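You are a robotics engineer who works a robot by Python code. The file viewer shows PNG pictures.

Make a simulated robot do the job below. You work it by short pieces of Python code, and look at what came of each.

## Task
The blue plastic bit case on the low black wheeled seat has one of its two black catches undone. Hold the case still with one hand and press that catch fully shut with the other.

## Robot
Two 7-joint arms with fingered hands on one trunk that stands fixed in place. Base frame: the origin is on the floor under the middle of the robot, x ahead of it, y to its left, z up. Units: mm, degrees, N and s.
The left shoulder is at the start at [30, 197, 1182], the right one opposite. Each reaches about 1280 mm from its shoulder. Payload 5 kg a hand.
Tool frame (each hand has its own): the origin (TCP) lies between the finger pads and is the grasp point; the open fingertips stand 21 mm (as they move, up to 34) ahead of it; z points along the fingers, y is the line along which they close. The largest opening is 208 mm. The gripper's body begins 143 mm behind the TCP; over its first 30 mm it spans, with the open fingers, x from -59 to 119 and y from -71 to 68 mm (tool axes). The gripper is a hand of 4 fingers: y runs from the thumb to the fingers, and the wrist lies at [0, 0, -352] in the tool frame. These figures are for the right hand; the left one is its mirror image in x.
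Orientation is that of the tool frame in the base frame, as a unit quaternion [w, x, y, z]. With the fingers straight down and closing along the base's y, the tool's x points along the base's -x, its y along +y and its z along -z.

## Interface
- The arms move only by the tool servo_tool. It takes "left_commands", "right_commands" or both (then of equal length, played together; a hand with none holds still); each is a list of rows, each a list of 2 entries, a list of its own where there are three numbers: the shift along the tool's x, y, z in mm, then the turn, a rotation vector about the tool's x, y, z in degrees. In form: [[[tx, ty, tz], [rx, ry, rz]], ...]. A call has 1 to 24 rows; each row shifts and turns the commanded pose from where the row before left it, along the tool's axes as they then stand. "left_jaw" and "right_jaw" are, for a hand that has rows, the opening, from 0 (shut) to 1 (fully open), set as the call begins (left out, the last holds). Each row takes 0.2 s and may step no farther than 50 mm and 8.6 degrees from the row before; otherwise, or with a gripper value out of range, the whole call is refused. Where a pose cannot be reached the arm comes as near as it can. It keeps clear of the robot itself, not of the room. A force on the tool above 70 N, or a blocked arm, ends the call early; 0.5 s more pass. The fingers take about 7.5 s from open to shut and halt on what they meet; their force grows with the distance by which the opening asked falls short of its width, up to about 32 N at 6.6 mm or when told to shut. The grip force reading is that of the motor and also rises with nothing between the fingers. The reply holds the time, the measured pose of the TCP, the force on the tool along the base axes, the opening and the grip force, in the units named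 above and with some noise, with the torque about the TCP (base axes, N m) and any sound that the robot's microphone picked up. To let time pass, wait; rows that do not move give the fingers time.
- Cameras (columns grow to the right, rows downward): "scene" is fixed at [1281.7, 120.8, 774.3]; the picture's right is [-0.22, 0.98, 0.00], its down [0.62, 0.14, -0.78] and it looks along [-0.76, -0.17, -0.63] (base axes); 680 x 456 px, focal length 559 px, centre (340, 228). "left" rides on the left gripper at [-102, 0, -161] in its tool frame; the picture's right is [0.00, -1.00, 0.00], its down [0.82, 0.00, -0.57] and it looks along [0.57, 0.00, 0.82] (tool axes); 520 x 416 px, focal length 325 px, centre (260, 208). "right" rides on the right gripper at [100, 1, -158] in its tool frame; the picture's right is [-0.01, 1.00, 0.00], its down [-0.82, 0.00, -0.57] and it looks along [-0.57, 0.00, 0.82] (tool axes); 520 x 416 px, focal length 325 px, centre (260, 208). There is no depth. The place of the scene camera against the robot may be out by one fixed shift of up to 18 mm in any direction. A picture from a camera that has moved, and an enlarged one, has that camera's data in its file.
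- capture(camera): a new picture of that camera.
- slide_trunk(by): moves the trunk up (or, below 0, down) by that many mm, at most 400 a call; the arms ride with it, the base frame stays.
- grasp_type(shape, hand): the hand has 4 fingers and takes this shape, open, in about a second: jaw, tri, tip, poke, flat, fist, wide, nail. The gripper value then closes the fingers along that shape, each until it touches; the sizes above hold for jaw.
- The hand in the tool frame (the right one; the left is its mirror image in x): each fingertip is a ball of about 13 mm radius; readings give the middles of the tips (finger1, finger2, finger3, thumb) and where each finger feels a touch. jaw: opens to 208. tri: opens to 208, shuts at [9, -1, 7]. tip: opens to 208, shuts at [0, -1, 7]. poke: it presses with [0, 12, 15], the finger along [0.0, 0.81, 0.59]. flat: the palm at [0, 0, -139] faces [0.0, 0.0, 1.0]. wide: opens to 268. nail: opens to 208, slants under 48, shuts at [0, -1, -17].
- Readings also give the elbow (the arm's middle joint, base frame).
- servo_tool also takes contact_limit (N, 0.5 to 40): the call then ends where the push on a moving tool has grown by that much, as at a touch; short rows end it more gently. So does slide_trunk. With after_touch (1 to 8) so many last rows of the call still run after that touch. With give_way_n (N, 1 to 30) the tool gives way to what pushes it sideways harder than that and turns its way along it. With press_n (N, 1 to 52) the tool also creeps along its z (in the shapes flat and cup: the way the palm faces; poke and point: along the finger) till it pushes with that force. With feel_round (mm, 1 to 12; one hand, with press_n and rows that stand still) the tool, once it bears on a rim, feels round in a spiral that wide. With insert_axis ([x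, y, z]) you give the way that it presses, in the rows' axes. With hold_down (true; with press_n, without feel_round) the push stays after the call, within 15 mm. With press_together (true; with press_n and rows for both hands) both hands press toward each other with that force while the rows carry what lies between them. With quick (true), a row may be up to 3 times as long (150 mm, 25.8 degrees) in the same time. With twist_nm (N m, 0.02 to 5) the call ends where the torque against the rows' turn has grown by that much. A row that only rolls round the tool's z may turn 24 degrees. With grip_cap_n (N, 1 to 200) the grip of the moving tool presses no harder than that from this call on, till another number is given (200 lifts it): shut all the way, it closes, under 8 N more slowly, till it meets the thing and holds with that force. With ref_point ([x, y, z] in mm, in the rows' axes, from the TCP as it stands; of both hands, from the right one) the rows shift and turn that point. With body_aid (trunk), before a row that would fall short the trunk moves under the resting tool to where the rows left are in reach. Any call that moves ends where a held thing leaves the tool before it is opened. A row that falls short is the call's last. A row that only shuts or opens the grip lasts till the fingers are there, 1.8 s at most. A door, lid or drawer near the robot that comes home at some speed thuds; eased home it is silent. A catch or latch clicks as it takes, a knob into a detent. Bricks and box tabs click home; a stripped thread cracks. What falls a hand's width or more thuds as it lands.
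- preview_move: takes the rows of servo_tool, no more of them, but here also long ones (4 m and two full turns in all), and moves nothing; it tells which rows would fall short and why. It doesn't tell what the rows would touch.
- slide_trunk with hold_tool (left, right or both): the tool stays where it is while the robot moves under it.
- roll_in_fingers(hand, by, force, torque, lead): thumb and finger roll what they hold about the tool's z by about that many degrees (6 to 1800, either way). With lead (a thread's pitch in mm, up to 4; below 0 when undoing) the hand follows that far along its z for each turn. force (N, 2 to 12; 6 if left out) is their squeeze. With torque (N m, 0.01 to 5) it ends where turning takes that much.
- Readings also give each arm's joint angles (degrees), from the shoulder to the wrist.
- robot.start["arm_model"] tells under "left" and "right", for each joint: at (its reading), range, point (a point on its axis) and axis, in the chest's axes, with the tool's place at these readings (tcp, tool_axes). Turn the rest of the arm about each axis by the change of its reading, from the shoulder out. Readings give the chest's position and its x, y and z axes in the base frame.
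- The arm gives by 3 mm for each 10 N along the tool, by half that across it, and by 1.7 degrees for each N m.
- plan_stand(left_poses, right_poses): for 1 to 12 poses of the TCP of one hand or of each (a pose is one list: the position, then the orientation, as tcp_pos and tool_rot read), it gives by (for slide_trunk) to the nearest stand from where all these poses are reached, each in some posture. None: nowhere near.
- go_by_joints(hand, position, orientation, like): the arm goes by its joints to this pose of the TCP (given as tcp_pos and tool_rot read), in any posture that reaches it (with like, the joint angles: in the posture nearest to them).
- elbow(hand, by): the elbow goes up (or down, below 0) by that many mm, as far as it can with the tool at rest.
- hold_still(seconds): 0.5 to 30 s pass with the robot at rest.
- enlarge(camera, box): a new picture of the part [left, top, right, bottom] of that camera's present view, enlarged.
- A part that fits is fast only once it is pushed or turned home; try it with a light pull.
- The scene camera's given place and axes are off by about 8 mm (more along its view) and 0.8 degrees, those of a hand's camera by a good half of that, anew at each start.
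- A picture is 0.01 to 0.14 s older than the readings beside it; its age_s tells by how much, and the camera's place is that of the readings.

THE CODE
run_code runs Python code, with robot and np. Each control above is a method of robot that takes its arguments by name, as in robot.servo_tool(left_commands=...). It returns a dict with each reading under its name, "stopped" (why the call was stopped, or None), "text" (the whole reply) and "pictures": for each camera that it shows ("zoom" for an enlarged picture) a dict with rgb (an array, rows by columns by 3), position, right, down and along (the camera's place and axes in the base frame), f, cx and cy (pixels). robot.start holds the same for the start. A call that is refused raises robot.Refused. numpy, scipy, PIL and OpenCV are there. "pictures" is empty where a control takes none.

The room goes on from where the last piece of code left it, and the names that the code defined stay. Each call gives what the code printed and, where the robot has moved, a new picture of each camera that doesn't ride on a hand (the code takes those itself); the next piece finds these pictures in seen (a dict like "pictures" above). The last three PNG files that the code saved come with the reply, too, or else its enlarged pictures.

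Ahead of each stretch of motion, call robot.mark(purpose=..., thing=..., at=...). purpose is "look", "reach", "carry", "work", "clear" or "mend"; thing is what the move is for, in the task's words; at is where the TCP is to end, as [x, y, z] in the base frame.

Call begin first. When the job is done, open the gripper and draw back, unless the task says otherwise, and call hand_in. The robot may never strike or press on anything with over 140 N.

Request:
begin()

```text
The code runs in /workdir/runs/start0.
time: 0.0
left_tcp_pos: [621.8, 198.3, 453.5]
left_tool_rot: [-0.001, 0.0, 1.0, -0.001]
left_wrist_force: [0.2, -0.4, 0.9]
left_ft_torque: [0.02, 0.02, 0.0]
left_width: 207.7
left_gripper_force: 0.0
left_shape: jaw
left_fingertips: [[-37.3, 116.8, 8.2], [0.0, 117.3, 7.6], [36.4, 117.5, 7.8], [-0.6, -120.1, 6.4]]
left_joint angles: [-5.1, 79.0, -21.8, 93.2, 8.5, 8.8, 82.3]
left_elbow: [506.2, 190.4, 1240.1]
right_tcp_pos: [574.0, -312.0, 418.8]
right_tool_rot: [-0.001, 0.0, 1.0, 0.001]
right_wrist_force: [0.3, 0.7, 0.2]
right_ft_torque: [0.05, -0.01, 0.01]
right_width: 208.1
right_gripper_force: 0.0
right_shape: jaw
right_fingertips: [[36.3, 115.9, 9.2], [0.0, 115.8, 8.9], [-37.5, 116.4, 9.3], [0.0, -118.5, 6.5]]
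right_joint angles: [18.7, 75.1, -7.1, 95.0, -76.8, 12.1, -34.4]
right_elbow: [477.2, -372.5, 1205.8]
trunk travel left (down, up): [-34.0, 456.0]
chest position: [6.0, -0.6, 1178.9]
chest axes: [[1.0, 0.0, -0.0045], [0.0, 1.0, 0.0006], [0.0045, -0.0006, 1.0]]
at 0 s; pictures: scene
```

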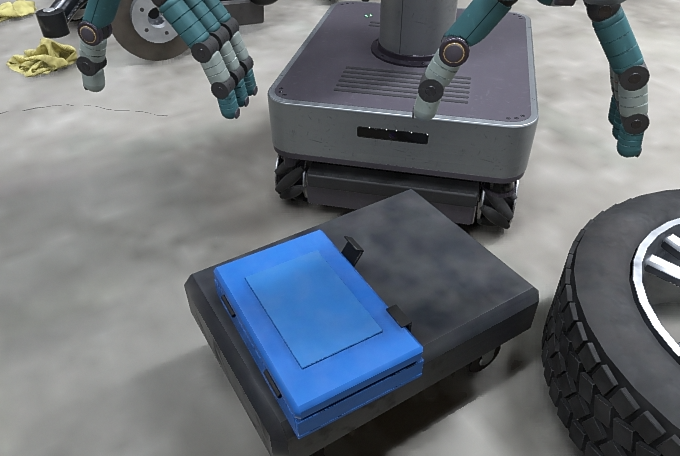

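```python
from PIL import Image
import json
print(robot.start.keys())
print(robot.start['arm_model'])
s=robot.start['pictures']['scene']
print({k:v for k,v in s.items() if k!='rgb'})
z=robot.enlarge(camera='scene',box=[300,200,450,350])
Image.fromarray(z['pictures']['zoom']['rgb']).save('z1.png')
L0=robot.capture(camera='left')['pictures']['left']; R0=robot.capture(camera='right')['pictures']['right']
Image.fromarray(L0['rgb']).save('l.png');Image.fromarray(R0['rgb']).save('r.png')
for p in (L0,R0,z['pictures']['zoom']): print({k:v for k,v in p.items() if k!='rgb'})
```

```text
dict_keys(['stopped', 'text', 'time', 'left_tcp_pos', 'left_tool_rot', 'left_wrist_force', 'left_ft_torque', 'left_width', 'left_gripper_force', 'left_shape', 'left_fingertips', 'left_joint angles', 'left_elbow', 'right_tcp_pos', 'right_tool_rot', 'right_wrist_force', 'right_ft_torque', 'right_width', 'right_gripper_force', 'right_shape', 'right_fingertips', 'right_joint angles', 'right_elbow', 'trunk travel left (down, up)', 'chest position', 'chest axes', 'pictures', 'arm_model'])
{'left': {'at': [-5.05, 78.98, -21.76, 93.18, 8.46, 8.8, 82.29], 'range': [[-129.0, 129.0], [-84.0, 118.0], [-147.0, 147.0], [2.0, 147.0], [-164.0, 164.0], [-115.0, 115.0], [-172.0, 172.0]], 'point': [[25.4, 136.5, -165.5], [24.7, 197.6, 1.7], [164.9, 195.4, 32.4], [501.2, 191.0, 61.8], [566.3, 193.2, -70.8], [614.1, 199.1, -367.2], [614.7, 199.1, -437.2]], 'axis': [[-0.0042, 0.3435, 0.9392], [0.0896, 0.9355, -0.3417], [-0.9768, 0.0155, -0.2136], [0.0111, 0.9997, 0.0219], [-0.1594, -0.0199, 0.987], [-0.1342, 0.991, -0.0017], [-0.008, 0.0007, 1.0]], 'slides': [False, False, False, False, False, False, False], 'tcp': [617.0, 198.9, -719.3], 'tool_axes': [[-1.0, 0.0, -0.008], [0.0, 1.0, -0.0006], [0.008, -0.0007, -1.0]]},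 'right': {'at': [18.69, 75.1, -7.14, 94.99, -76.78, 12.12, -34.36], 'range': [[-129.0, 129.0], [-84.0, 118.0], [-147.0, 147.0], [2.0, 147.0], [-164.0, 164.0], [-115.0, 115.0], [-172.0, 172.0]], 'point': [[25.4, -135.2, -165.3], [24.7, -196.1, 2.0], [156.0, -250.5, 22.0], [471.2, -371.4, 27.1], [529.0, -362.7, -108.6], [566.8, -310.6, -401.9], [567.4, -310.6, -471.9]], 'axis': [[0.0042, 0.3423, -0.9396], [0.319, 0.89, 0.3257], [0.9148, -0.379, 0.1397], [0.3474, 0.9146, 0.207], [0.1259, 0.1733, -0.9768], [-0.8252, 0.5648, -0.0061], [0.0074, 0.0, -1.0]], 'slides': [False, False, False, False, False, False, False], 'tcp': [569.5, -310.6, -754.1], 'tool_axes': [[-1.0, 0.0005, -0.0074], [0.0005, 1.0, 0.0], [0.0074, 0.0, -1.0]]}}
{'position': array([1281.7,  120.8,  774.3]), 'right': array([-0.2187,  0.9758,  0.    ]), 'down': array([ 0.616 ,  0.138 , -0.7755]), 'along': array([-0.7568, -0.1696, -0.6313]), 'f': 559.3, 'cx': 340.0, 'cy': 228.0, 'age_s': 0.099}
{'position': array([723. , 198.4, 614.2]), 'right': array([ 0.0052, -1.    , -0.0013]), 'down': array([-0.8197, -0.005 ,  0.5727]), 'along': array([-0.5727, -0.0019, -0.8197]), 'f': 324.6, 'cx': 260.0, 'cy': 208.0, 'age_s': 0.098}
{'position': array([ 474.1, -311.7,  576.8]), 'right': array([ 4.4e-03,  1.0e+00, -8.0e-04]), 'down': array([ 0.8217, -0.0032,  0.5699]), 'along': array([ 0.5699, -0.0032, -0.8217]), 'f': 324.6, 'cx': 260.0, 'cy': 208.0, 'age_s': 0.098}
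{'position': array([1281.7,  120.8,  774.3]), 'right': array([-0.2187,  0.9758,  0.    ]), 'down': array([ 0.616 ,  0.138 , -0.7755]), 'along': array([-0.7568, -0.1696, -0.6313]), 'f': 1700.2, 'cx': 233.6, 'cy': 85.1, 'age_s': 0.099}
at 0 s; pictures: z1.png, l.png, r.png
```

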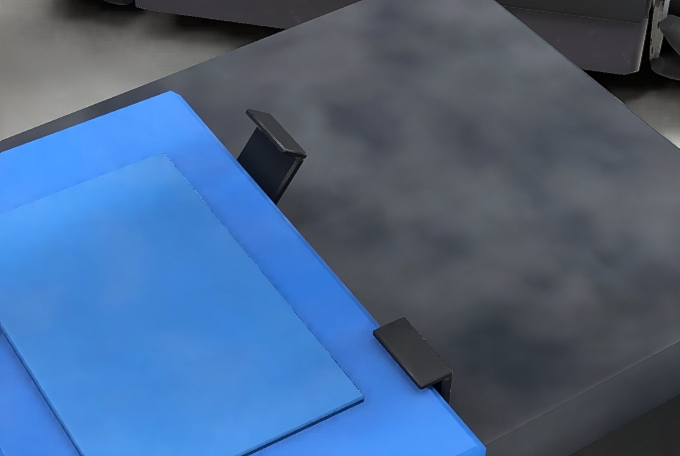

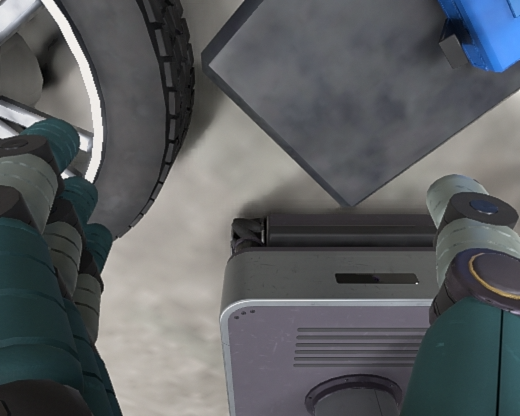

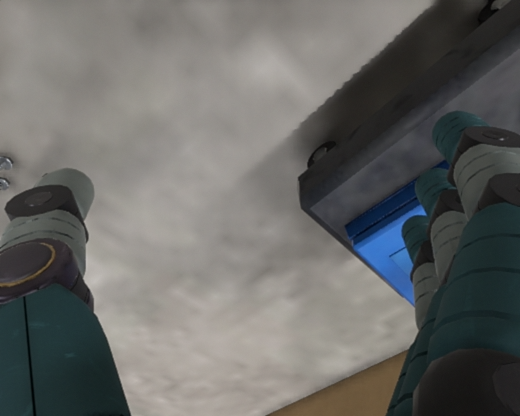

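```python
def cam(p): return {k:v for k,v in p.items() if k!='rgb'}
ZL=robot.enlarge(camera='left',box=[410,0,520,88])['pictures']['zoom']
ZS=robot.enlarge(camera='scene',box=[295,210,408,286])['pictures']['zoom']
ZR=robot.enlarge(camera='right',box=[280,140,480,300])['pictures']['zoom']
for n,p in (('zl',ZL),('zs',ZS),('zr',ZR)):
    Image.fromarray(p['rgb']).save(n+'.png'); print(cam(p),p['rgb'].shape)
```

```text
{'position': array([723. , 198.4, 614.2]), 'right': array([ 0.0052, -1.    , -0.0013]), 'down': array([-0.8197, -0.005 ,  0.5727]), 'along': array([-0.5727, -0.0019, -0.8197]), 'f': 1534.6, 'cx': -709.1, 'cy': 983.3, 'age_s': 0.098} (416, 520, 3)
{'position': array([1281.7,  120.8,  774.3]), 'right': array([-0.2187,  0.9758,  0.    ]), 'down': array([ 0.616 ,  0.138 , -0.7755]), 'along': array([-0.7568, -0.1696, -0.6313]), 'f': 3355.6, 'cx': 271.0, 'cy': 108.0, 'age_s': 0.099} (456, 680, 3)
{'position': array([ 474.1, -311.7,  576.8]), 'right': array([ 4.4e-03,  1.0e+00, -8.0e-04]), 'down': array([ 0.8217, -0.0032,  0.5699]), 'along': array([ 0.5699, -0.0032, -0.8217]), 'f': 844.0, 'cx': -52.0, 'cy': 176.8, 'age_s': 0.098} (416, 520, 3)
at 0 s; pictures: zl.png, zs.png, zr.png
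```

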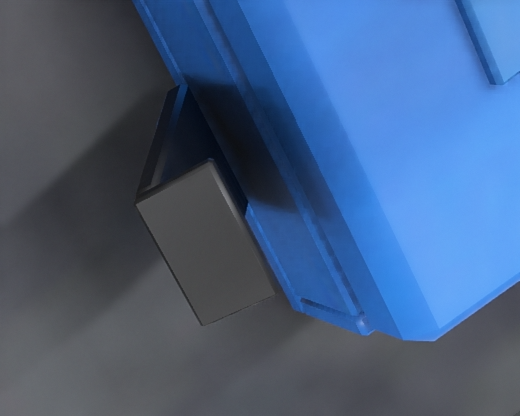

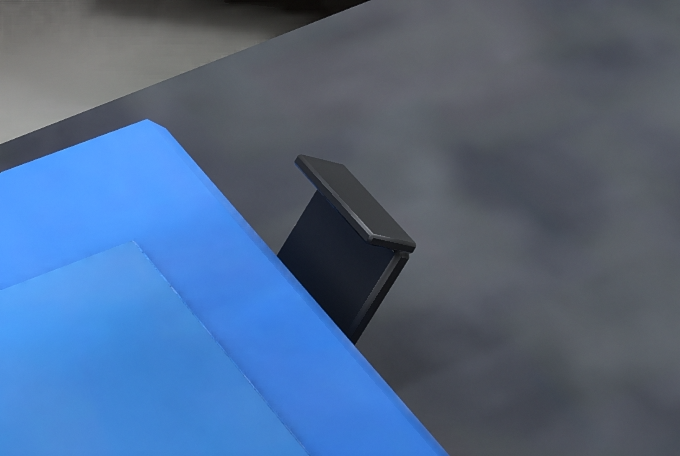

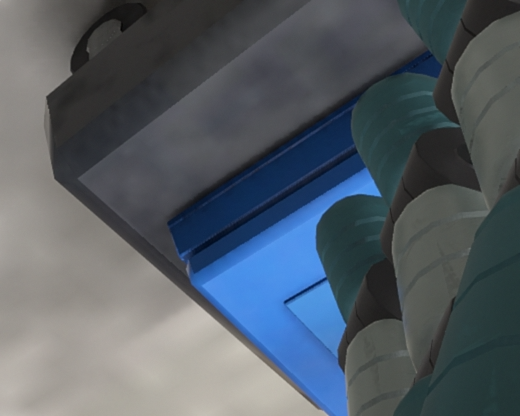

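```python
np.set_printoptions(precision=1,suppress=True)
def ray(p,u,v):
    d=p['along']+p['right']*(u-p['cx'])/p['f']+p['down']*(v-p['cy'])/p['f']
    return np.array(p['position'],float),d/np.linalg.norm(d)
def tri(*obs):
    A=np.zeros((3,3));b=np.zeros(3);rs=[]
    for p,u,v in obs:
        o,d=ray(p,u,v);M=np.eye(3)-np.outer(d,d);A+=M;b+=M@o;rs.append((o,M))
    x=np.linalg.solve(A,b)
    return x,[round(float(np.linalg.norm(M@(x-o))),1) for o,M in rs]
def onz(p,u,v,z):
    o,d=ray(p,u,v);return o+d*(z-o[2])/d[2]
def proj(p,X):
    d=np.array(X)-p['position'];w=d@p['along']
    return np.array([p['cx']+p['f']*(d@p['right'])/w,p['cy']+p['f']*(d@p['down'])/w])
S0=s
for n,a,b in [('lip in near',(298,155),(275,294)),('lip out near',(345,165),(202,325)),('lip out far',(416,246),(136,203)),('lip in far',(371,236),(212,159)),('label',(134,241),(499,83)),('lid corner',(147,119),(436,341))]:
    print(n,*tri((ZS,*a),(ZL,*b)))
print('seat corner near robot',*tri((S0,411,189),(L0,349,206)))
print('seat corner left',*tri((S0,533,289),(L0,210,66)))
print('label hinge near',*tri((S0,245,278),(ZR,285,302)))
print('lid hinge near',*tri((S0,216,268),(ZR,197,285)))
print('seat corner right',*tri((S0,193,275),(ZR,79,178)))
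Z2=robot.enlarge(camera='scene',box=[170,210,470,456])['pictures']['zoom']
Z3=robot.enlarge(camera='scene',box=[345,285,458,361])['pictures']['zoom']
Z4=robot.enlarge(camera='scene',box=[270,330,450,451])['pictures']['zoom']
for n,p in (('z2',Z2),('z3',Z3),('z4',Z4)):
    Image.fromarray(p['rgb']).save(n+'.png'); print(cam(p),p['rgb'].shape)
```

```text
lip in near [655.7 -16.6 242.4] [5.4, 5.4]
lip out near [647.6  -6.6 234.6] [5.8, 5.8]
lip out far [672.4  16.  233. ] [5.8, 5.8]
lip in far [682.2   6.9 242.7] [5.4, 5.4]
label [696.6 -47.8 243.1] [5.2, 5.2]
lid corner [645.8 -58.  239.6] [6.1, 6.1]
seat corner near robot [430.3  59.5 183.9] [5.3, 5.3]
seat corner left [634.1 268.8 168.3] [6.1, 6.1]
label hinge near [ 783.1 -128.4  245.4] [6.2, 6.2]
lid hinge near [ 771.4 -176.1  243.9] [7.0, 7.0]
seat corner right [ 740.1 -234.   189.6] [7.0, 7.0]
{'position': array([1281.7,  120.8,  774.3]), 'right': array([-0.2,  1. ,  0. ]), 'down': array([ 0.6,  0.1, -0.8]), 'along': array([-0.8, -0.2, -0.6]), 'f': 1036.7, 'cx': 377.1, 'cy': 33.4, 'age_s': 0.099} (456, 680, 3)
{'position': array([1281.7,  120.8,  774.3]), 'right': array([-0.2,  1. ,  0. ]), 'down': array([ 0.6,  0.1, -0.8]), 'along': array([-0.8, -0.2, -0.6]), 'f': 3355.6, 'cx': -29.0, 'cy': -342.0, 'age_s': 0.099} (456, 680, 3)
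{'position': array([1281.7,  120.8,  774.3]), 'right': array([-0.2,  1. ,  0. ]), 'down': array([ 0.6,  0.1, -0.8]), 'along': array([-0.8, -0.2, -0.6]), 'f': 2107.6, 'cx': 264.6, 'cy': -384.4, 'age_s': 0.099} (456, 680, 3)
at 0 s; pictures: z2.png, z3.png, z4.png
```

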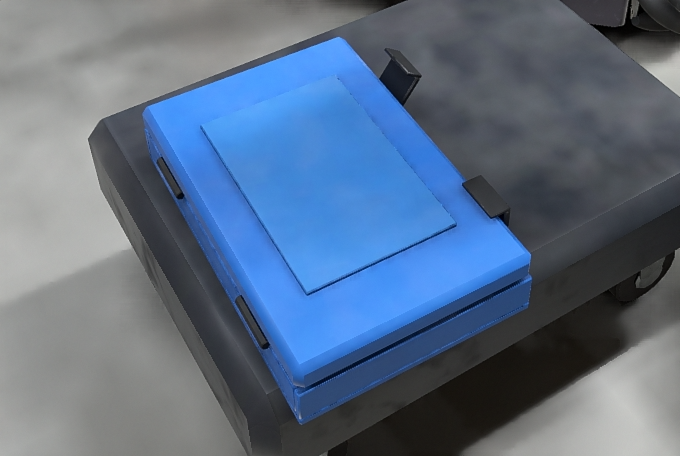

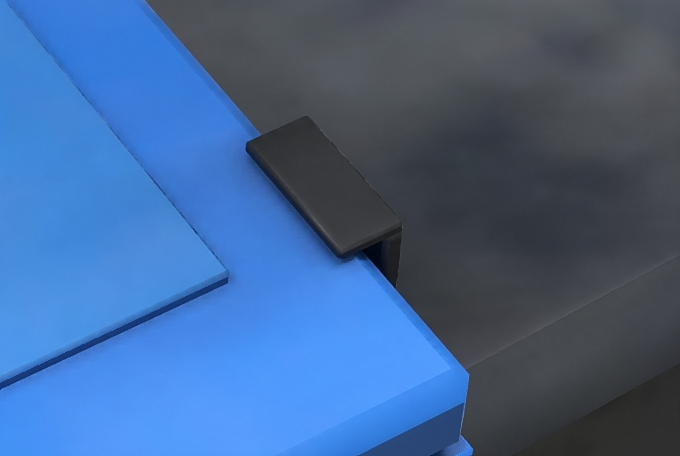

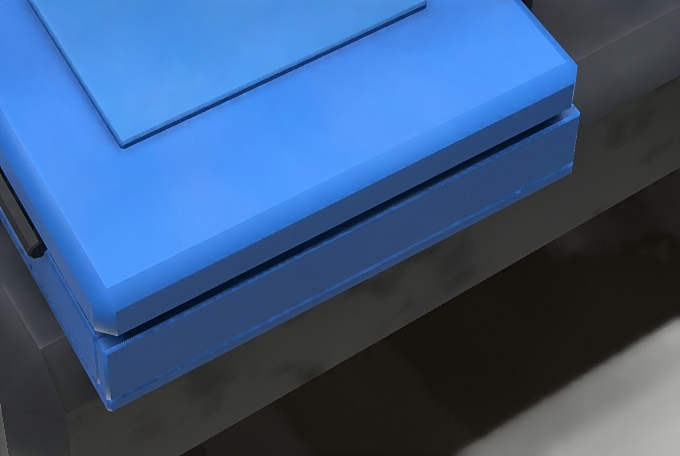

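```python
from scipy.spatial.transform import Rotation as Rot
from PIL import ImageDraw
def Rq(q): return Rot.from_quat([q[1],q[2],q[3],q[0]]).as_matrix()
def qR(R):
    q=Rot.from_matrix(R).as_quat(); return [float(q[3]),float(q[0]),float(q[1]),float(q[2])]
st=robot.start
def tips(r,h): return np.array(r[h+'_tcp_pos'])+np.array(r[h+'_fingertips'])@Rq(r[h+'_tool_rot']).T
def draw_tips(p,T,name=None):
    im=Image.fromarray(p['rgb']).copy();d=ImageDraw.Draw(im)
    for t in T:
        c=proj(p,t);rr=13*p['f']/((t-p['position'])@p['along'])
        d.ellipse([c[0]-rr,c[1]-rr,c[0]+rr,c[1]+rr],outline=(255,0,0))
    if name: im.save(name)
    return im
T=np.vstack([tips(st,'left'),tips(st,'right')])
print(T,[proj(S0,t) for t in T])
Za=robot.enlarge(camera='scene',box=[60,20,270,160])['pictures']['zoom']
Zb=robot.enlarge(camera='scene',box=[380,60,493,136])['pictures']['zoom']
Zc=robot.enlarge(camera='scene',box=[567,95,680,171])['pictures']['zoom']
for n,p in (('za',Za),('zb',Zb),('zc',Zc)):
    draw_tips(p,T,n+'.png'); print(cam(p))
```

```text
[[ 659.1  315.1  445. ]
 [ 621.8  315.6  445.7]
 [ 585.4  315.8  445.5]
 [ 622.4   78.2  447.3]
 [ 537.7 -196.1  409.9]
 [ 574.  -196.2  410.1]
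 [ 611.5 -195.6  409.7]
 [ 574.  -430.5  412.1]] [array([622. , 140.3]), array([617.5, 124.4]), array([613.1, 110.7]), array([420.5, 103.6]), array([243.2,  83.1]), array([234.5,  93.3]), array([225.4, 105.2]), array([90.2, 77.3])]
{'position': array([1281.7,  120.8,  774.3]), 'right': array([-0.2,  1. ,  0. ]), 'down': array([ 0.6,  0.1, -0.8]), 'along': array([-0.8, -0.2, -0.6]), 'f': 1810.9, 'cx': 906.7, 'cy': 674.9, 'age_s': 0.099}
{'position': array([1281.7,  120.8,  774.3]), 'right': array([-0.2,  1. ,  0. ]), 'down': array([ 0.6,  0.1, -0.8]), 'along': array([-0.8, -0.2, -0.6]), 'f': 3355.6, 'cx': -239.0, 'cy': 1008.0, 'age_s': 0.099}
{'position': array([1281.7,  120.8,  774.3]), 'right': array([-0.2,  1. ,  0. ]), 'down': array([ 0.6,  0.1, -0.8]), 'along': array([-0.8, -0.2, -0.6]), 'f': 3355.6, 'cx': -1360.0, 'cy': 798.0, 'age_s': 0.099}
at 0 s; pictures: za.png, zb.png, zc.png
```

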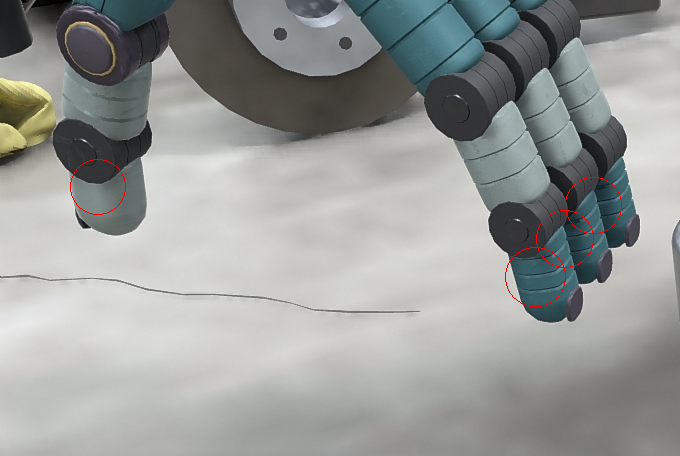

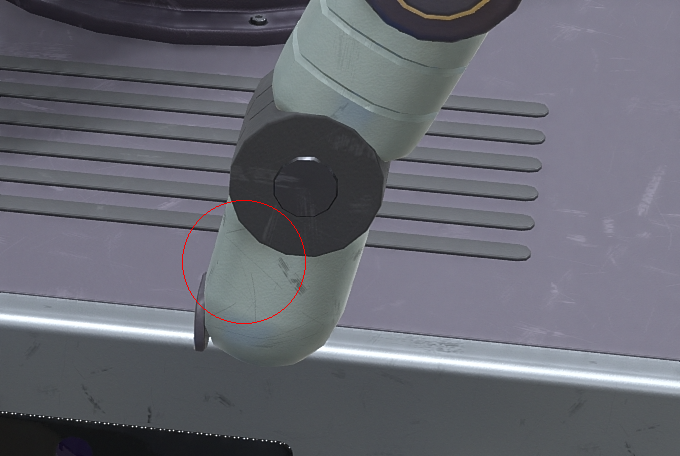

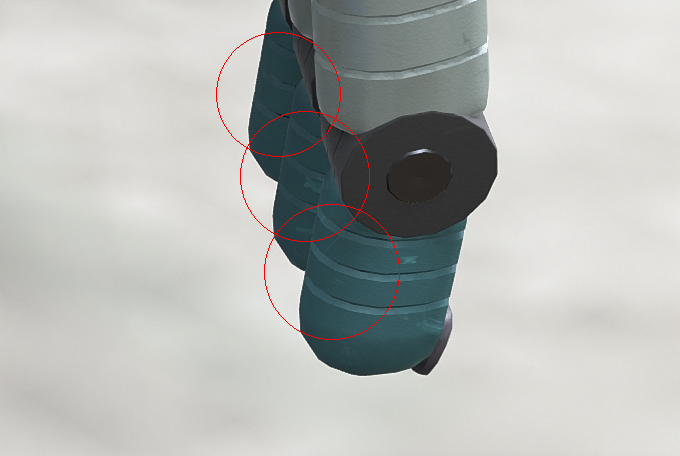

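```python
from scipy.optimize import least_squares
def adj(p,x):
    R=Rot.from_rotvec(np.radians(x[3:6])).as_matrix()
    q=dict(p);q['position']=p['position']+x[:3]
    for k in('right','down','along'):q[k]=R@p[k]
    return q
known=[(Za,T[7],114,205),(Za,T[6],549,293),(Zb,T[3],272,301),(Zc,T[0],373,305)]
pairs={'lip in near':[('s',ZS,298,155),('l',ZL,275,294)],'lip out near':[('s',ZS,345,165),('l',ZL,202,325)],'lip out far':[('s',ZS,416,246),('l',ZL,136,203)],'lip in far':[('s',ZS,371,236),('l',ZL,212,159)],'label':[('s',ZS,134,241),('l',ZL,501,83)],
'seatnear':[('s',S0,411,189),('l',L0,349,206)],
'label hn':[('s',Z2,201,126),('r',ZR,285,303)],'seat r':[('s',Z2,104,118),('r',ZR,79,178)]}
names=list(pairs)
X0=np.array([tri(*[o[1:] for o in pairs[n]])[0] for n in names])
def res(x):
    c={'s':x[:6],'l':x[6:12],'r':x[12:18]};P=x[18:].reshape(-1,3);r=[]
    r+=list(c['s'][:3]/9)+list(c['s'][3:]/0.5)
    for h in 'lr': r+=list(c[h][:3]/3)+list(c[h][3:]/0.3)
    for p,X,u,v in known: r+=list((proj(adj(p,c['s']),X)-[u,v])/p['f']*559/1.0)
    for n,X in zip(names,P):
        for k,p,u,v in pairs[n]: r+=list((proj(adj(p,c[k]),X)-[u,v])/p['f']*(559 if k=='s' else 325)/(1.5 if 'seat' in n else 0.6))
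    r.append((P[names.index('label')][2]-P[names.index('label hn')][2]-1)/1.5)
    return np.array(r)
sol=least_squares(res,np.r_[np.zeros(18),X0.ravel()])
np.set_printoptions(precision=2)
print(sol.x[:18].reshape(3,6),sol.cost)
np.set_printoptions(precision=1)
for n,X in zip(names,sol.x[18:].reshape(-1,3)):print(n,X)
cs=sol.x[:6];cl=sol.x[6:12];cr=sol.x[12:18]
zt=sol.x[18:].reshape(-1,3)[4][2]
for n,u,v in [('lab a',337,77),('lab b',456,224),('lab c',306,292),('lab d',201,126)]:print(n,onz(adj(Z2,cs),u,v,zt))
for n,u,v in [('lid a',341,37),('lid b',526,254),('lid c',300,366),('lid d',147,107)]:print(n,onz(adj(Z2,cs),u,v,zt-2))
for n,u,v in [('c2 in near',247,143),('c2 out near',308,116),('c2 out far',401,225),('c2 in far',341,253)]:print(n,onz(adj(Z3,cs),u,v,zt+2))
for z in (185,190,195,200): print(z,onz(adj(ZL,cl),178,87,z),onz(adj(ZL,cl),296,311,z),onz(adj(Z4,cs),111,411,z),onz(adj(Z4,cs),572,171,z))
```

```text
[[-3.89 -4.07  3.15 -0.23  0.13  0.19]
 [ 2.19  0.06  0.42 -0.03 -0.13  0.1 ]
 [-3.01  3.22 -1.06  0.15  0.23  0.26]] 4.527756481350523
lip in near [658.2 -19.2 249.3]
lip out near [650.2  -9.2 241.7]
lip out far [675.   13.4 240.6]
lip in far [684.5   4.4 249.9]
label [698.8 -50.  250.2]
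seatnear [436.7  56.1 193.1]
label hn [ 775.2 -131.4  249.8]
seat r [ 732.6 -236.2  196.7]
lab a [701.3 -47.9 250.2]
lab b [826.   65.4 250.2]
lab c [900.1 -16.1 250.2]
lab d [ 775.2 -131.1  250.2]
lid a [651.1 -57.6 248.2]
lid b [839.1 113.1 248.2]
lid c [949.8  -5.7 248.2]
lid d [ 762.9 -178.5  248.2]
c2 in near [791.1  63.9 252.2]
c2 out near [780.6  75.3 252.2]
c2 out far [806.7  98.4 252.2]
c2 in far [816.8  87.4 252.2]
185 [692.7 -16.5 185. ] [642.3 -64.4 185. ] [950.2  -7.9 185. ] [831.6 119.4 185. ]
190 [693.1 -14.  190. ] [643.3 -61.3 190. ] [953.   -6.8 190. ] [835.4 119.4 190. ]
195 [693.5 -11.5 195. ] [644.3 -58.3 195. ] [955.7  -5.8 195. ] [839.2 119.3 195. ]
200 [693.8  -9.  200. ] [645.2 -55.2 200. ] [958.5  -4.7 200. ] [842.9 119.3 200. ]
at 0 s; pictures: none, as the robot has not moved
```

```python
C=np.array([800.5,-32.5,0]);a=np.radians(42.3)
e1=np.array([np.cos(a),np.sin(a),0]);nn=np.array([-np.sin(a),np.cos(a),0]);ez=np.array([0,0,1.])
def W(e,n,z): return C+e*e1+n*nn+z*ez
def CF(X): 
    d=np.array(X)-C;return np.stack([d@e1,d@nn,d@ez],-1)
robot.mark(purpose='reach',thing='the undone black catch',at=W(-78,160,245).tolist())
r=robot.grasp_type(shape='poke',hand='left')
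print(r['text'])
L1=robot.capture(camera='left')['pictures']['left']
draw_tips(L1,tips(r,'left'),'l.png')
```

```text
time: 1.6
left_tcp_pos: [621.6, 198.1, 453.7]
left_tool_rot: [-0.001, 0.0, 1.0, 0.0]
left_wrist_force: [0.4, -0.4, 0.3]
left_ft_torque: [0.06, 0.03, 0.0]
left_width: 0.2
left_gripper_force: 0.2
left_shape: poke
left_fingertips: [[-36.6, 16.0, -49.8], [-0.1, 19.3, -48.0], [37.0, 15.6, -50.0], [0.1, 3.0, 3.1]]
left_joint angles: [-5.2, 79.0, -21.9, 93.2, 8.5, 8.8, 82.4]
left_elbow: [507.4, 189.7, 1240.4]
right_tcp_pos: [573.7, -311.7, 419.0]
right_tool_rot: [-0.002, 0.0, 1.0, 0.001]
right_wrist_force: [0.5, -0.8, 0.6]
right_ft_torque: [-0.01, -0.03, 0.01]
right_width: 208.1
right_gripper_force: 0.1
right_shape: jaw
right_fingertips: [[36.3, 115.9, 9.2], [0.0, 115.8, 8.9], [-37.5, 116.4, 9.3], [0.0, -118.5, 6.5]]
right_joint angles: [18.9, 75.1, -6.9, 95.0, -76.6, 12.4, -34.7]
right_elbow: [474.0, -372.8, 1204.6]
trunk travel left (down, up): [-34.0, 456.0]
chest position: [6.0, -0.7, 1178.9]
chest axes: [[1.0, 0.0, -0.0045], [0.0, 1.0, 0.0007], [0.0045, -0.0007, 1.0]]
at 2 s; pictures: scene, l.png
```

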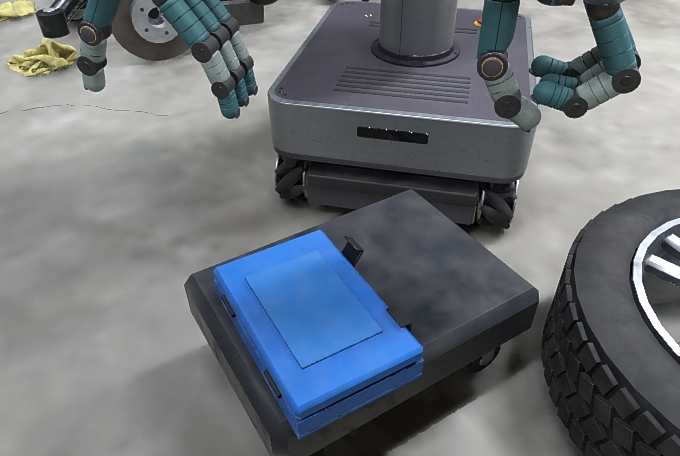

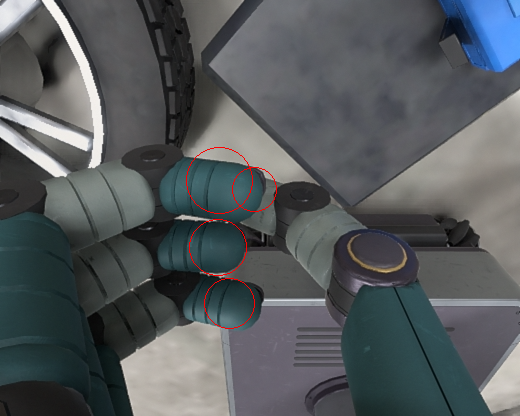

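```python
Zh=robot.enlarge(camera='scene',box=[455,0,665,141])['pictures']['zoom']
draw_tips(adj(Zh,cs),tips(r,'left'),'zh.png')
def Rz(d): return Rot.from_rotvec(np.radians(d)*ez).as_matrix()
def Rax(ax,d): return Rot.from_rotvec(np.radians(d)*np.array(ax)).as_matrix()
Rdown=np.array([[-1,0,0],[0,1,0],[0,0,-1.]])
RL0=np.stack([e1,-nn,-ez],1)
RL=Rax(e1,-20)@RL0
np.set_printoptions(precision=2)
print(RL, CF(C+RL@[0,0.81,0.59]))
def path_rows(p0,R0,poses):
    rows=[];p=np.array(p0,float);R=R0
    for q,Q in poses:
        rows.append([(R.T@(q-p)).tolist(),np.degrees(Rot.from_matrix(R.T@Q).as_rotvec()).tolist()]);p=q;R=Q
    return rows
for yaw in (0,42.3,90,132.3,-47.7):
    RR=Rz(yaw)@Rdown
    print(yaw,robot.plan_stand(left_poses=[list(W(-78,150,240))+qR(RL),list(W(-78,100,235))+qR(RL)],right_poses=[list(W(20,-15,268))+qR(RR)])['text'])
rowsL=path_rows(r['left_tcp_pos'],Rq(r['left_tool_rot']),[(W(-78,165,260),RL),(W(-78,140,235),RL),(W(-78,100,235),RL)])
rowsR=path_rows(r['right_tcp_pos'],Rq(r['right_tool_rot']),[(W(20,-15,310),Rz(90)@Rdown),(W(20,-15,280),Rz(90)@Rdown),(W(20,-15,265),Rz(90)@Rdown)])
print(robot.preview_move(left_commands=rowsL,right_commands=rowsR))
```

```text
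[[ 0.74  0.63  0.23]
 [ 0.67 -0.7  -0.25]
 [-0.    0.34 -0.94]] [-0.   -0.96 -0.28]
0 by: None
42.3 by: None
90 by: None
132.3 by: None
-47.7 by: None
{'stopped': None, 'text': 'right hand would fall short: row 1, 2, 3 (row 1: joint 2 at its end (1 is at the shoulder); short by 45.0 mm and 10.0 degrees; no clear posture reaches the last pose from here; with body_aid the robot looks for a place from which the rows are in reach)\nleft fingertips at the last pose, as now bent (base frame): [[646.0, -34.0, 289.0], [676.0, -12.0, 289.0], [701.0, 16.0, 289.0], [677.0, -13.0, 235.0]]\nright fingertips at the last pose, as now bent (base frame): [[709.0, -66.0, 258.0], [709.0, -29.0, 258.0], [709.0, 8.0, 258.0], [944.0, -30.0, 261.0]]', 'right hand would fall short': 'row 1, 2, 3 (row 1: joint 2 at its end (1 is at the shoulder); short by 45.0 mm and 10.0 degrees; no clear posture reaches the last pose from here; with body_aid the robot looks for a place from which the rows are in reach)', 'left fingertips at the last pose, as now bent (base frame)': [[646.0, -34.0, 289.0], [676.0, -12.0, 289.0], [701.0, 16.0, 289.0], [677.0, -13.0, 235.0]], 'right fingertips at the last pose, as now bent (base frame)': [[709.0, -66.0, 258.0], [709.0, -29.0, 258.0], [709.0, 8.0, 258.0], [944.0, -30.0, 261.0]], 'pictures': {}}
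at 2 s; pictures: scene, zh.png
```

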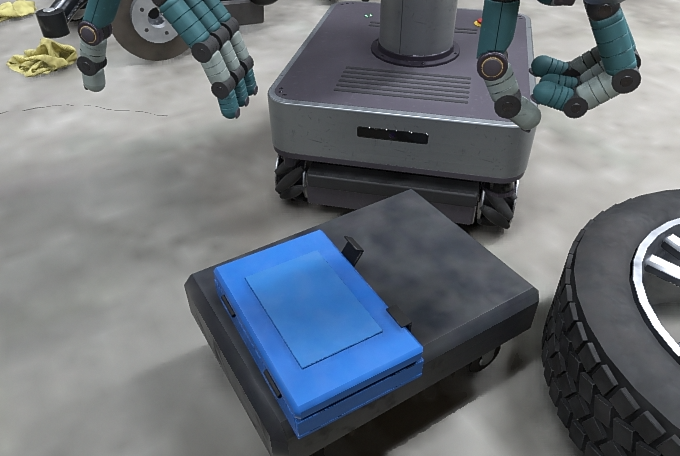

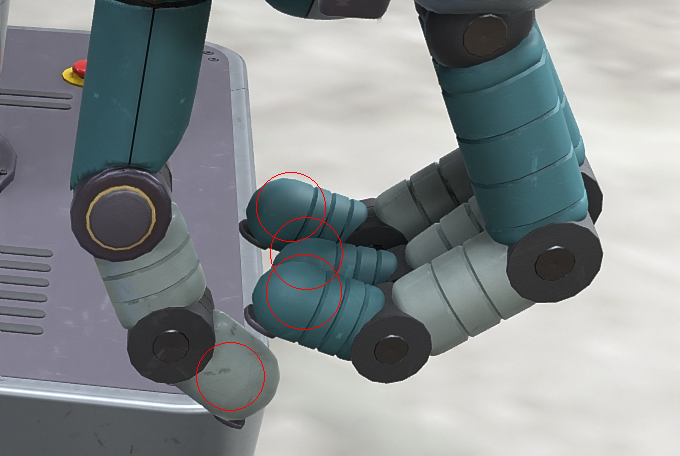

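```python
from scipy.spatial.transform import Slerp
def hand_pts(h,p,R,fy=45):
    P=[]
    def seg(a,b,rad):
        for t in np.linspace(0,1,6):P.append(list(np.array(a)*(1-t)+np.array(b)*t)+[rad])
    if h=='left':
        for x in(-37,0,37):
            seg([x,16,-50],[x,45,-38],18);seg([x,45,-38],[x,90,-62],19);seg([x,90,-62],[x,60,-150],20)
        seg([0,3,3],[0,-20,-14],16);seg([0,-20,-14],[0,-45,-68],19);seg([0,-45,-68],[0,-50,-150],22)
        sx=-1
    else:
        for x in(-37,0,37):
            seg([x,fy,12],[x,fy+25,-65],19);seg([x,fy+25,-65],[x,55,-150],20)
        seg([0,-fy,12],[0,-fy-25,-65],19);seg([0,-fy-25,-65],[0,-50,-150],22)
        sx=1
    for x in(-35,0,35):
        for y in(-45,0,45):seg([x,y,-165],[x,y,-200],30)
    seg([0,0,-220],[0,0,-352],50);seg([sx*70,0,-170],[sx*100,0,-165],28)
    P=np.array(P,float);return p+P[:,:3]@R.T,P[:,3]
def clear(pl,Rl,pr,Rr,fy=45):
    A,ra=hand_pts('left',pl,Rl);B,rb=hand_pts('right',pr,Rr,fy)
    return (np.linalg.norm(A[:,None]-B[None],axis=2)-ra[:,None]-rb[None]).min()
RL=Rax(e1,-40)@RL0
for yaw,tilt,e,n in[(132.3,20,-65,-18),(132.3,25,-65,-18),(132.3,25,-65,-30),(132.3,30,-60,-15),(120,25,-60,-25),(110,25,-50,-30)]:
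    RR=Rz(yaw)@Rdown@Rax([1,0,0],tilt)
    tipc=W(e,n,263);pr=tipc-RR@[0,45,18]
    wr=pr-352*RR[:,2]
    rowsL=path_rows(r['left_tcp_pos'],Rq(r['left_tool_rot']),[(W(-78,175,270),RL),(W(-78,140,235),RL),(W(-78,104,235),RL)])
    rowsR=path_rows(r['right_tcp_pos'],Rq(r['right_tool_rot']),[(pr+40*ez,RR),(pr,RR),(pr-8*ez,RR)])
    pv=robot.preview_move(left_commands=rowsL,right_commands=rowsR)
    print(yaw,tilt,e,n,'z',RR[:,2],'y',RR[:,1],'tcp',pr,'wrist d',np.linalg.norm(wr-[30,-197,1182]).round(),'clear',clear(W(-78,108,235),RL,pr,RR).round())
    print('   ',pv['text'].split('left fingertips')[0])
```

```text
132.3 20 -65 -18 z [ 0.25  0.23 -0.94] y [-0.7  -0.63 -0.34] tcp [791.26 -65.24 295.31] wrist d 874.0 clear 20.0
    every row is in reach

132.3 25 -65 -18 z [ 0.31  0.28 -0.91] y [-0.67 -0.61 -0.42] tcp [789.08 -67.23 298.33] wrist d 861.0 clear 21.0
    every row is in reach

132.3 25 -65 -30 z [ 0.31  0.28 -0.91] y [-0.67 -0.61 -0.42] tcp [797.15 -76.11 298.33] wrist d 867.0 clear 33.0
    every row is in reach

132.3 30 -60 -15 z [ 0.37  0.34 -0.87] y [-0.64 -0.58 -0.5 ] tcp [788.38 -63.8  301.09] wrist d 852.0 clear 19.0
    every row is in reach

120 25 -60 -25 z [ 0.37  0.21 -0.91] y [-0.78 -0.45 -0.42] tcp [801.68 -74.78 298.33] wrist d 857.0 clear 15.0
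    every row is in reach

110 25 -50 -30 z [ 0.4   0.14 -0.91] y [-0.85 -0.31 -0.42] tcp [814.88 -76.99 298.33] wrist d 860.0 clear 14.0
    every row is in reach
at 2 s; pictures: scene
```

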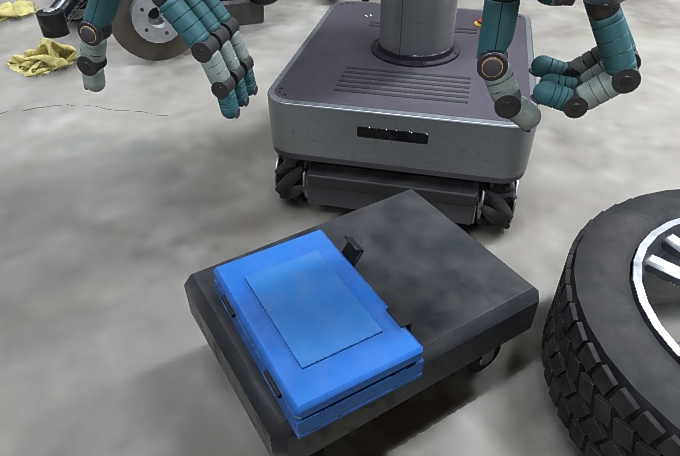

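```python
np.set_printoptions(precision=1)
RR=Rz(132.3)@Rdown@Rax([1,0,0],22)
pr_hold=W(-55,-25,263)-RR@[0,45,18]
pr_pre=pr_hold+32*ez
pl_pre=W(-78,178,256)
def prof(N,ramp=4):
    v=np.array([min(1,(i+0.7)/ramp,(N-i-0.3)/ramp) for i in range(N)]);return np.cumsum(v)/v.sum()
def interp(p0,R0,p1,R1,ts,ctrl=None):
    p0=np.array(p0,float);sl=Slerp([0,1],Rot.from_matrix([R0,R1]))
    if ctrl is None: ctrl=(p0+p1)/2
    return [((1-t)**2*p0+2*t*(1-t)*ctrl+t*t*p1,sl(min(t,1)).as_matrix()) for t in ts]
pl0=np.array(r['left_tcp_pos']);Rl0=Rq(r['left_tool_rot']);pr0=np.array(r['right_tcp_pos']);Rr0=Rq(r['right_tool_rot'])
ts=prof(24)
PL=interp(pl0,Rl0,pl_pre,RL,ts)
PR=interp(pr0,Rr0,pr_pre,RR,ts,ctrl=(pr0+pr_pre)/2+np.array([30,35,30]))
rowsL=path_rows(pl0,Rl0,PL);rowsR=path_rows(pr0,Rr0,PR)
print(max(np.linalg.norm(x[1]) for x in rowsL+rowsR))
cl_=[clear(*PL[i],*PR[i],fy=max(45,117-104*0.2*i/7.5)) for i in range(24)]
print(np.array(cl_))
pv=robot.preview_move(left_commands=rowsL,right_commands=rowsR);print(pv['text'])
if 'every row is in reach' in pv['text'] and min(cl_)>20:
    robot.mark(purpose='reach',thing='the blue bit case (right hand) and its undone catch (left hand)',at=pr_pre.tolist())
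    r=robot.servo_tool(left_commands=rowsL,right_commands=rowsR,right_jaw=0.3)
    print(r['text'])
    L2=robot.capture(camera='left')['pictures']['left'];R2=robot.capture(camera='right')['pictures']['right']
    Image.fromarray(L2['rgb']).save('l.png');Image.fromarray(R2['rgb']).save('r.png')
    print(CF(tips(r,'left')),CF(tips(r,'right')))
```

```text
6.882387566985027
[278.1 268.8 253.5 234.  215.8 197.8 181.3 168.5 157.2 138.2 123.3 113.2
 108.3 108.8 114.4 119.4 111.1 103.1  94.6  89.9  89.8  92.5  95.5  96.9]
every row is in reach
left fingertips at the last pose, as now bent (base frame): [[581.0, 37.0, 306.0], [611.0, 59.0, 308.0], [636.0, 87.0, 306.0], [625.0, 44.0, 257.0]]
right fingertips at the last pose, as now bent (base frame): [[750.0, -161.0, 279.0], [725.0, -134.0, 278.0], [700.0, -107.0, 278.0], [885.0, 12.0, 370.0]]
time: 7.7
left_tcp_pos: [621.5, 49.9, 258.0]
left_tool_rot: [0.318, 0.877, 0.339, 0.124]
left_wrist_force: [-0.5, -0.7, 0.1]
left_ft_torque: [0.02, 0.01, 0.0]
left_width: 0.2
left_gripper_force: 0.0
left_shape: poke
left_fingertips: [[-37.0, 18.0, -53.1], [-0.2, 17.3, -53.2], [36.8, 17.8, -53.1], [-0.1, 0.2, 5.8]]
left_joint angles: [2.8, 111.0, -28.5, 74.9, -41.7, -48.6, 1.5]
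left_elbow: [462.7, 167.0, 972.8]
right_tcp_pos: [800.7, -66.3, 329.4]
right_tool_rot: [-0.173, 0.898, -0.398, 0.077]
right_wrist_force: [0.2, -0.5, -0.2]
right_ft_torque: [0.03, 0.06, 0.0]
right_width: 62.0
right_gripper_force: 0.1
right_shape: jaw
right_fingertips: [[37.4, 44.0, 7.6], [0.1, 43.7, 7.8], [-37.4, 43.8, 8.7], [0.1, -46.7, 5.8]]
right_joint angles: [6.1, 99.6, -9.6, 56.9, -139.7, -8.7, -87.4]
right_elbow: [490.5, -210.1, 1050.6]
left joints allow a turn about the tool's z of: [180.0, -350.0]
right joints allow a turn about the tool's z of: [280.0, -100.0]
trunk travel left (down, up): [-34.0, 456.0]
chest position: [5.7, -0.2, 1179.1]
chest axes: [[1.0, 0.0, -0.0045], [0.0, 1.0, 0.0], [0.0045, 0.0, 1.0]]
[[-114.   201.7  310.2]
 [ -77.2  202.3  309.9]
 [ -40.2  201.8  310.2]
 [ -77.   177.5  253.7]] [[-60.7 -62.5 306. ]
 [-60.3 -25.2 305.9]
 [-60.   12.3 305. ]
 [ 22.9 -25.3 341.4]]
at 8 s; pictures: scene, l.png, r.png
```

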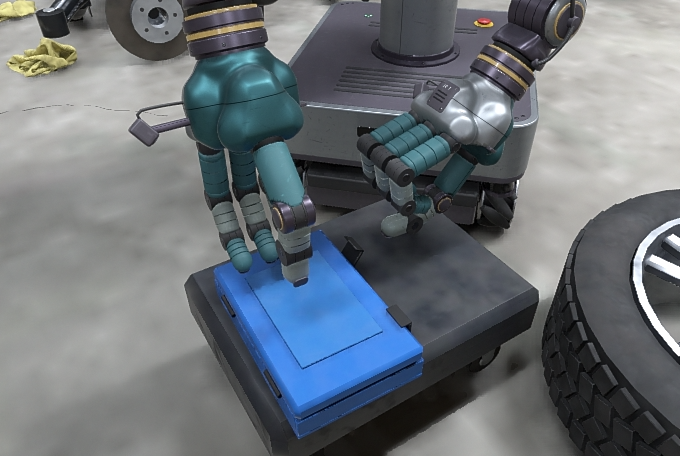

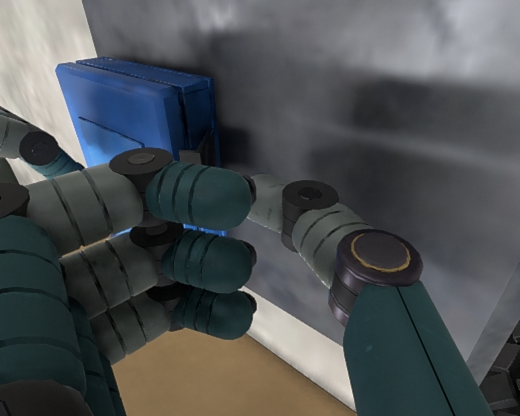

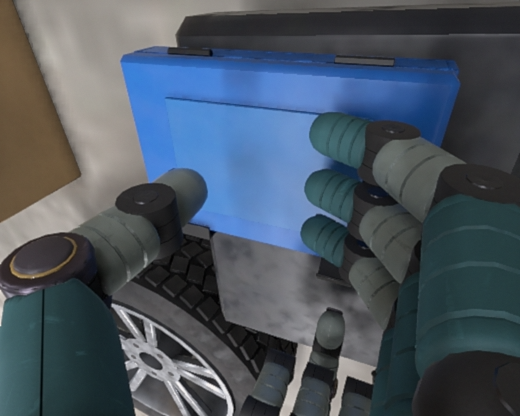

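```python
ZL2=robot.enlarge(camera='left',box=[40,40,300,248])['pictures']['zoom']
ZR2=robot.enlarge(camera='right',box=[110,20,470,308])['pictures']['zoom']
lab=[[701.3,-47.9,250.2],[826,65.4,250.2],[900.1,-16.1,250.2],[775.2,-131.1,250.2]]
lip=[[658.2,-19.2,249.3],[650.2,-9.2,241.7],[675,13.4,240.6],[684.5,4.4,249.9]]
lip2=[[791.1,63.9,252.2],[780.6,75.3,252.2],[806.7,98.4,252.2],[816.8,87.4,252.2]]
lid=[[651.1,-57.6,248.2],[839.1,113.1,248.2],[949.8,-5.7,248.2],[762.9,-178.5,248.2]]
bot=[W(-130,86,195),W(130,86,195),W(130,-86,195),W(-130,-86,195)]
print(CF(lip),CF(lip2),CF(lab),CF(lid))
def overlay(p,name,k=2):
    im=Image.fromarray(p['rgb']).resize((p['rgb'].shape[1]*k,p['rgb'].shape[0]*k),Image.BICUBIC);d=ImageDraw.Draw(im)
    for poly,c in((lab,'yellow'),(lip,'red'),(lip2,'red'),(lid,'lime'),(bot,'magenta')):
        pts=[tuple(proj(p,x)*k) for x in poly];d.line(pts+pts[:1],fill=c)
    im.save(name)
overlay(ZL2,'l.png');overlay(ZR2,'r.png')
```

```text
[[-96.3 105.6 249.3]
 [-95.5 118.4 241.7]
 [-61.9 118.4 240.6]
 [-61.  105.4 249.9]] [[ 57.9  77.6 252.2]
 [ 57.8  93.1 252.2]
 [ 92.7  92.6 252.2]
 [ 92.8  77.7 252.2]] [[-83.7  55.4 250.2]
 [ 84.7  55.2 250.2]
 [ 84.7 -54.9 250.2]
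 [-85.1 -55.9 250.2]] [[-127.4   82.   248.2]
 [ 126.5   81.7  248.2]
 [ 128.5  -80.7  248.2]
 [-126.1  -82.7  248.2]]
at 8 s; pictures: l.png, r.png
```

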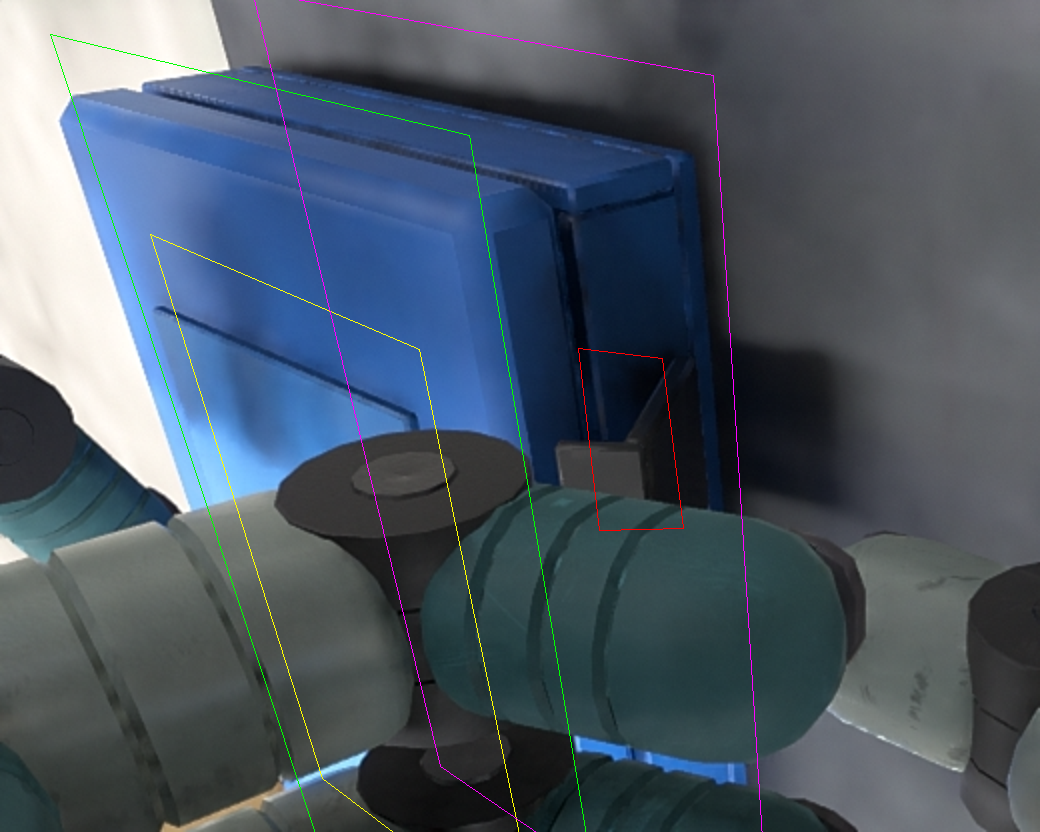

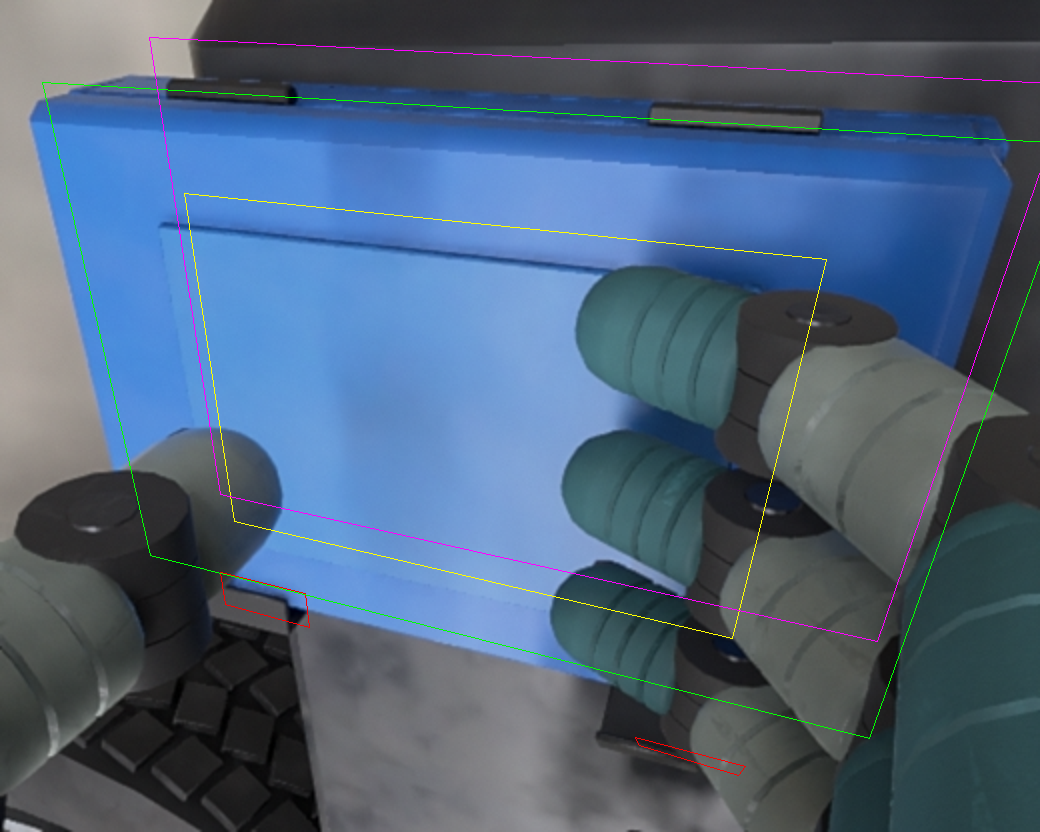

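```python
T2=np.vstack([tips(r,'left'),tips(r,'right')]);r2=r
Zd=robot.enlarge(camera='scene',box=[325,195,438,271])['pictures']['zoom']
Ze=robot.enlarge(camera='scene',box=[205,215,318,291])['pictures']['zoom']
Zf=robot.enlarge(camera='right',box=[265,240,415,360])['pictures']['zoom']
draw_tips(adj(Zd,cs),T2,'zd.png');draw_tips(adj(Ze,cs),T2,'ze.png');draw_tips(Zf,T2,'zf.png')
```

```text
at 8 s; pictures: zd.png, ze.png, zf.png
```

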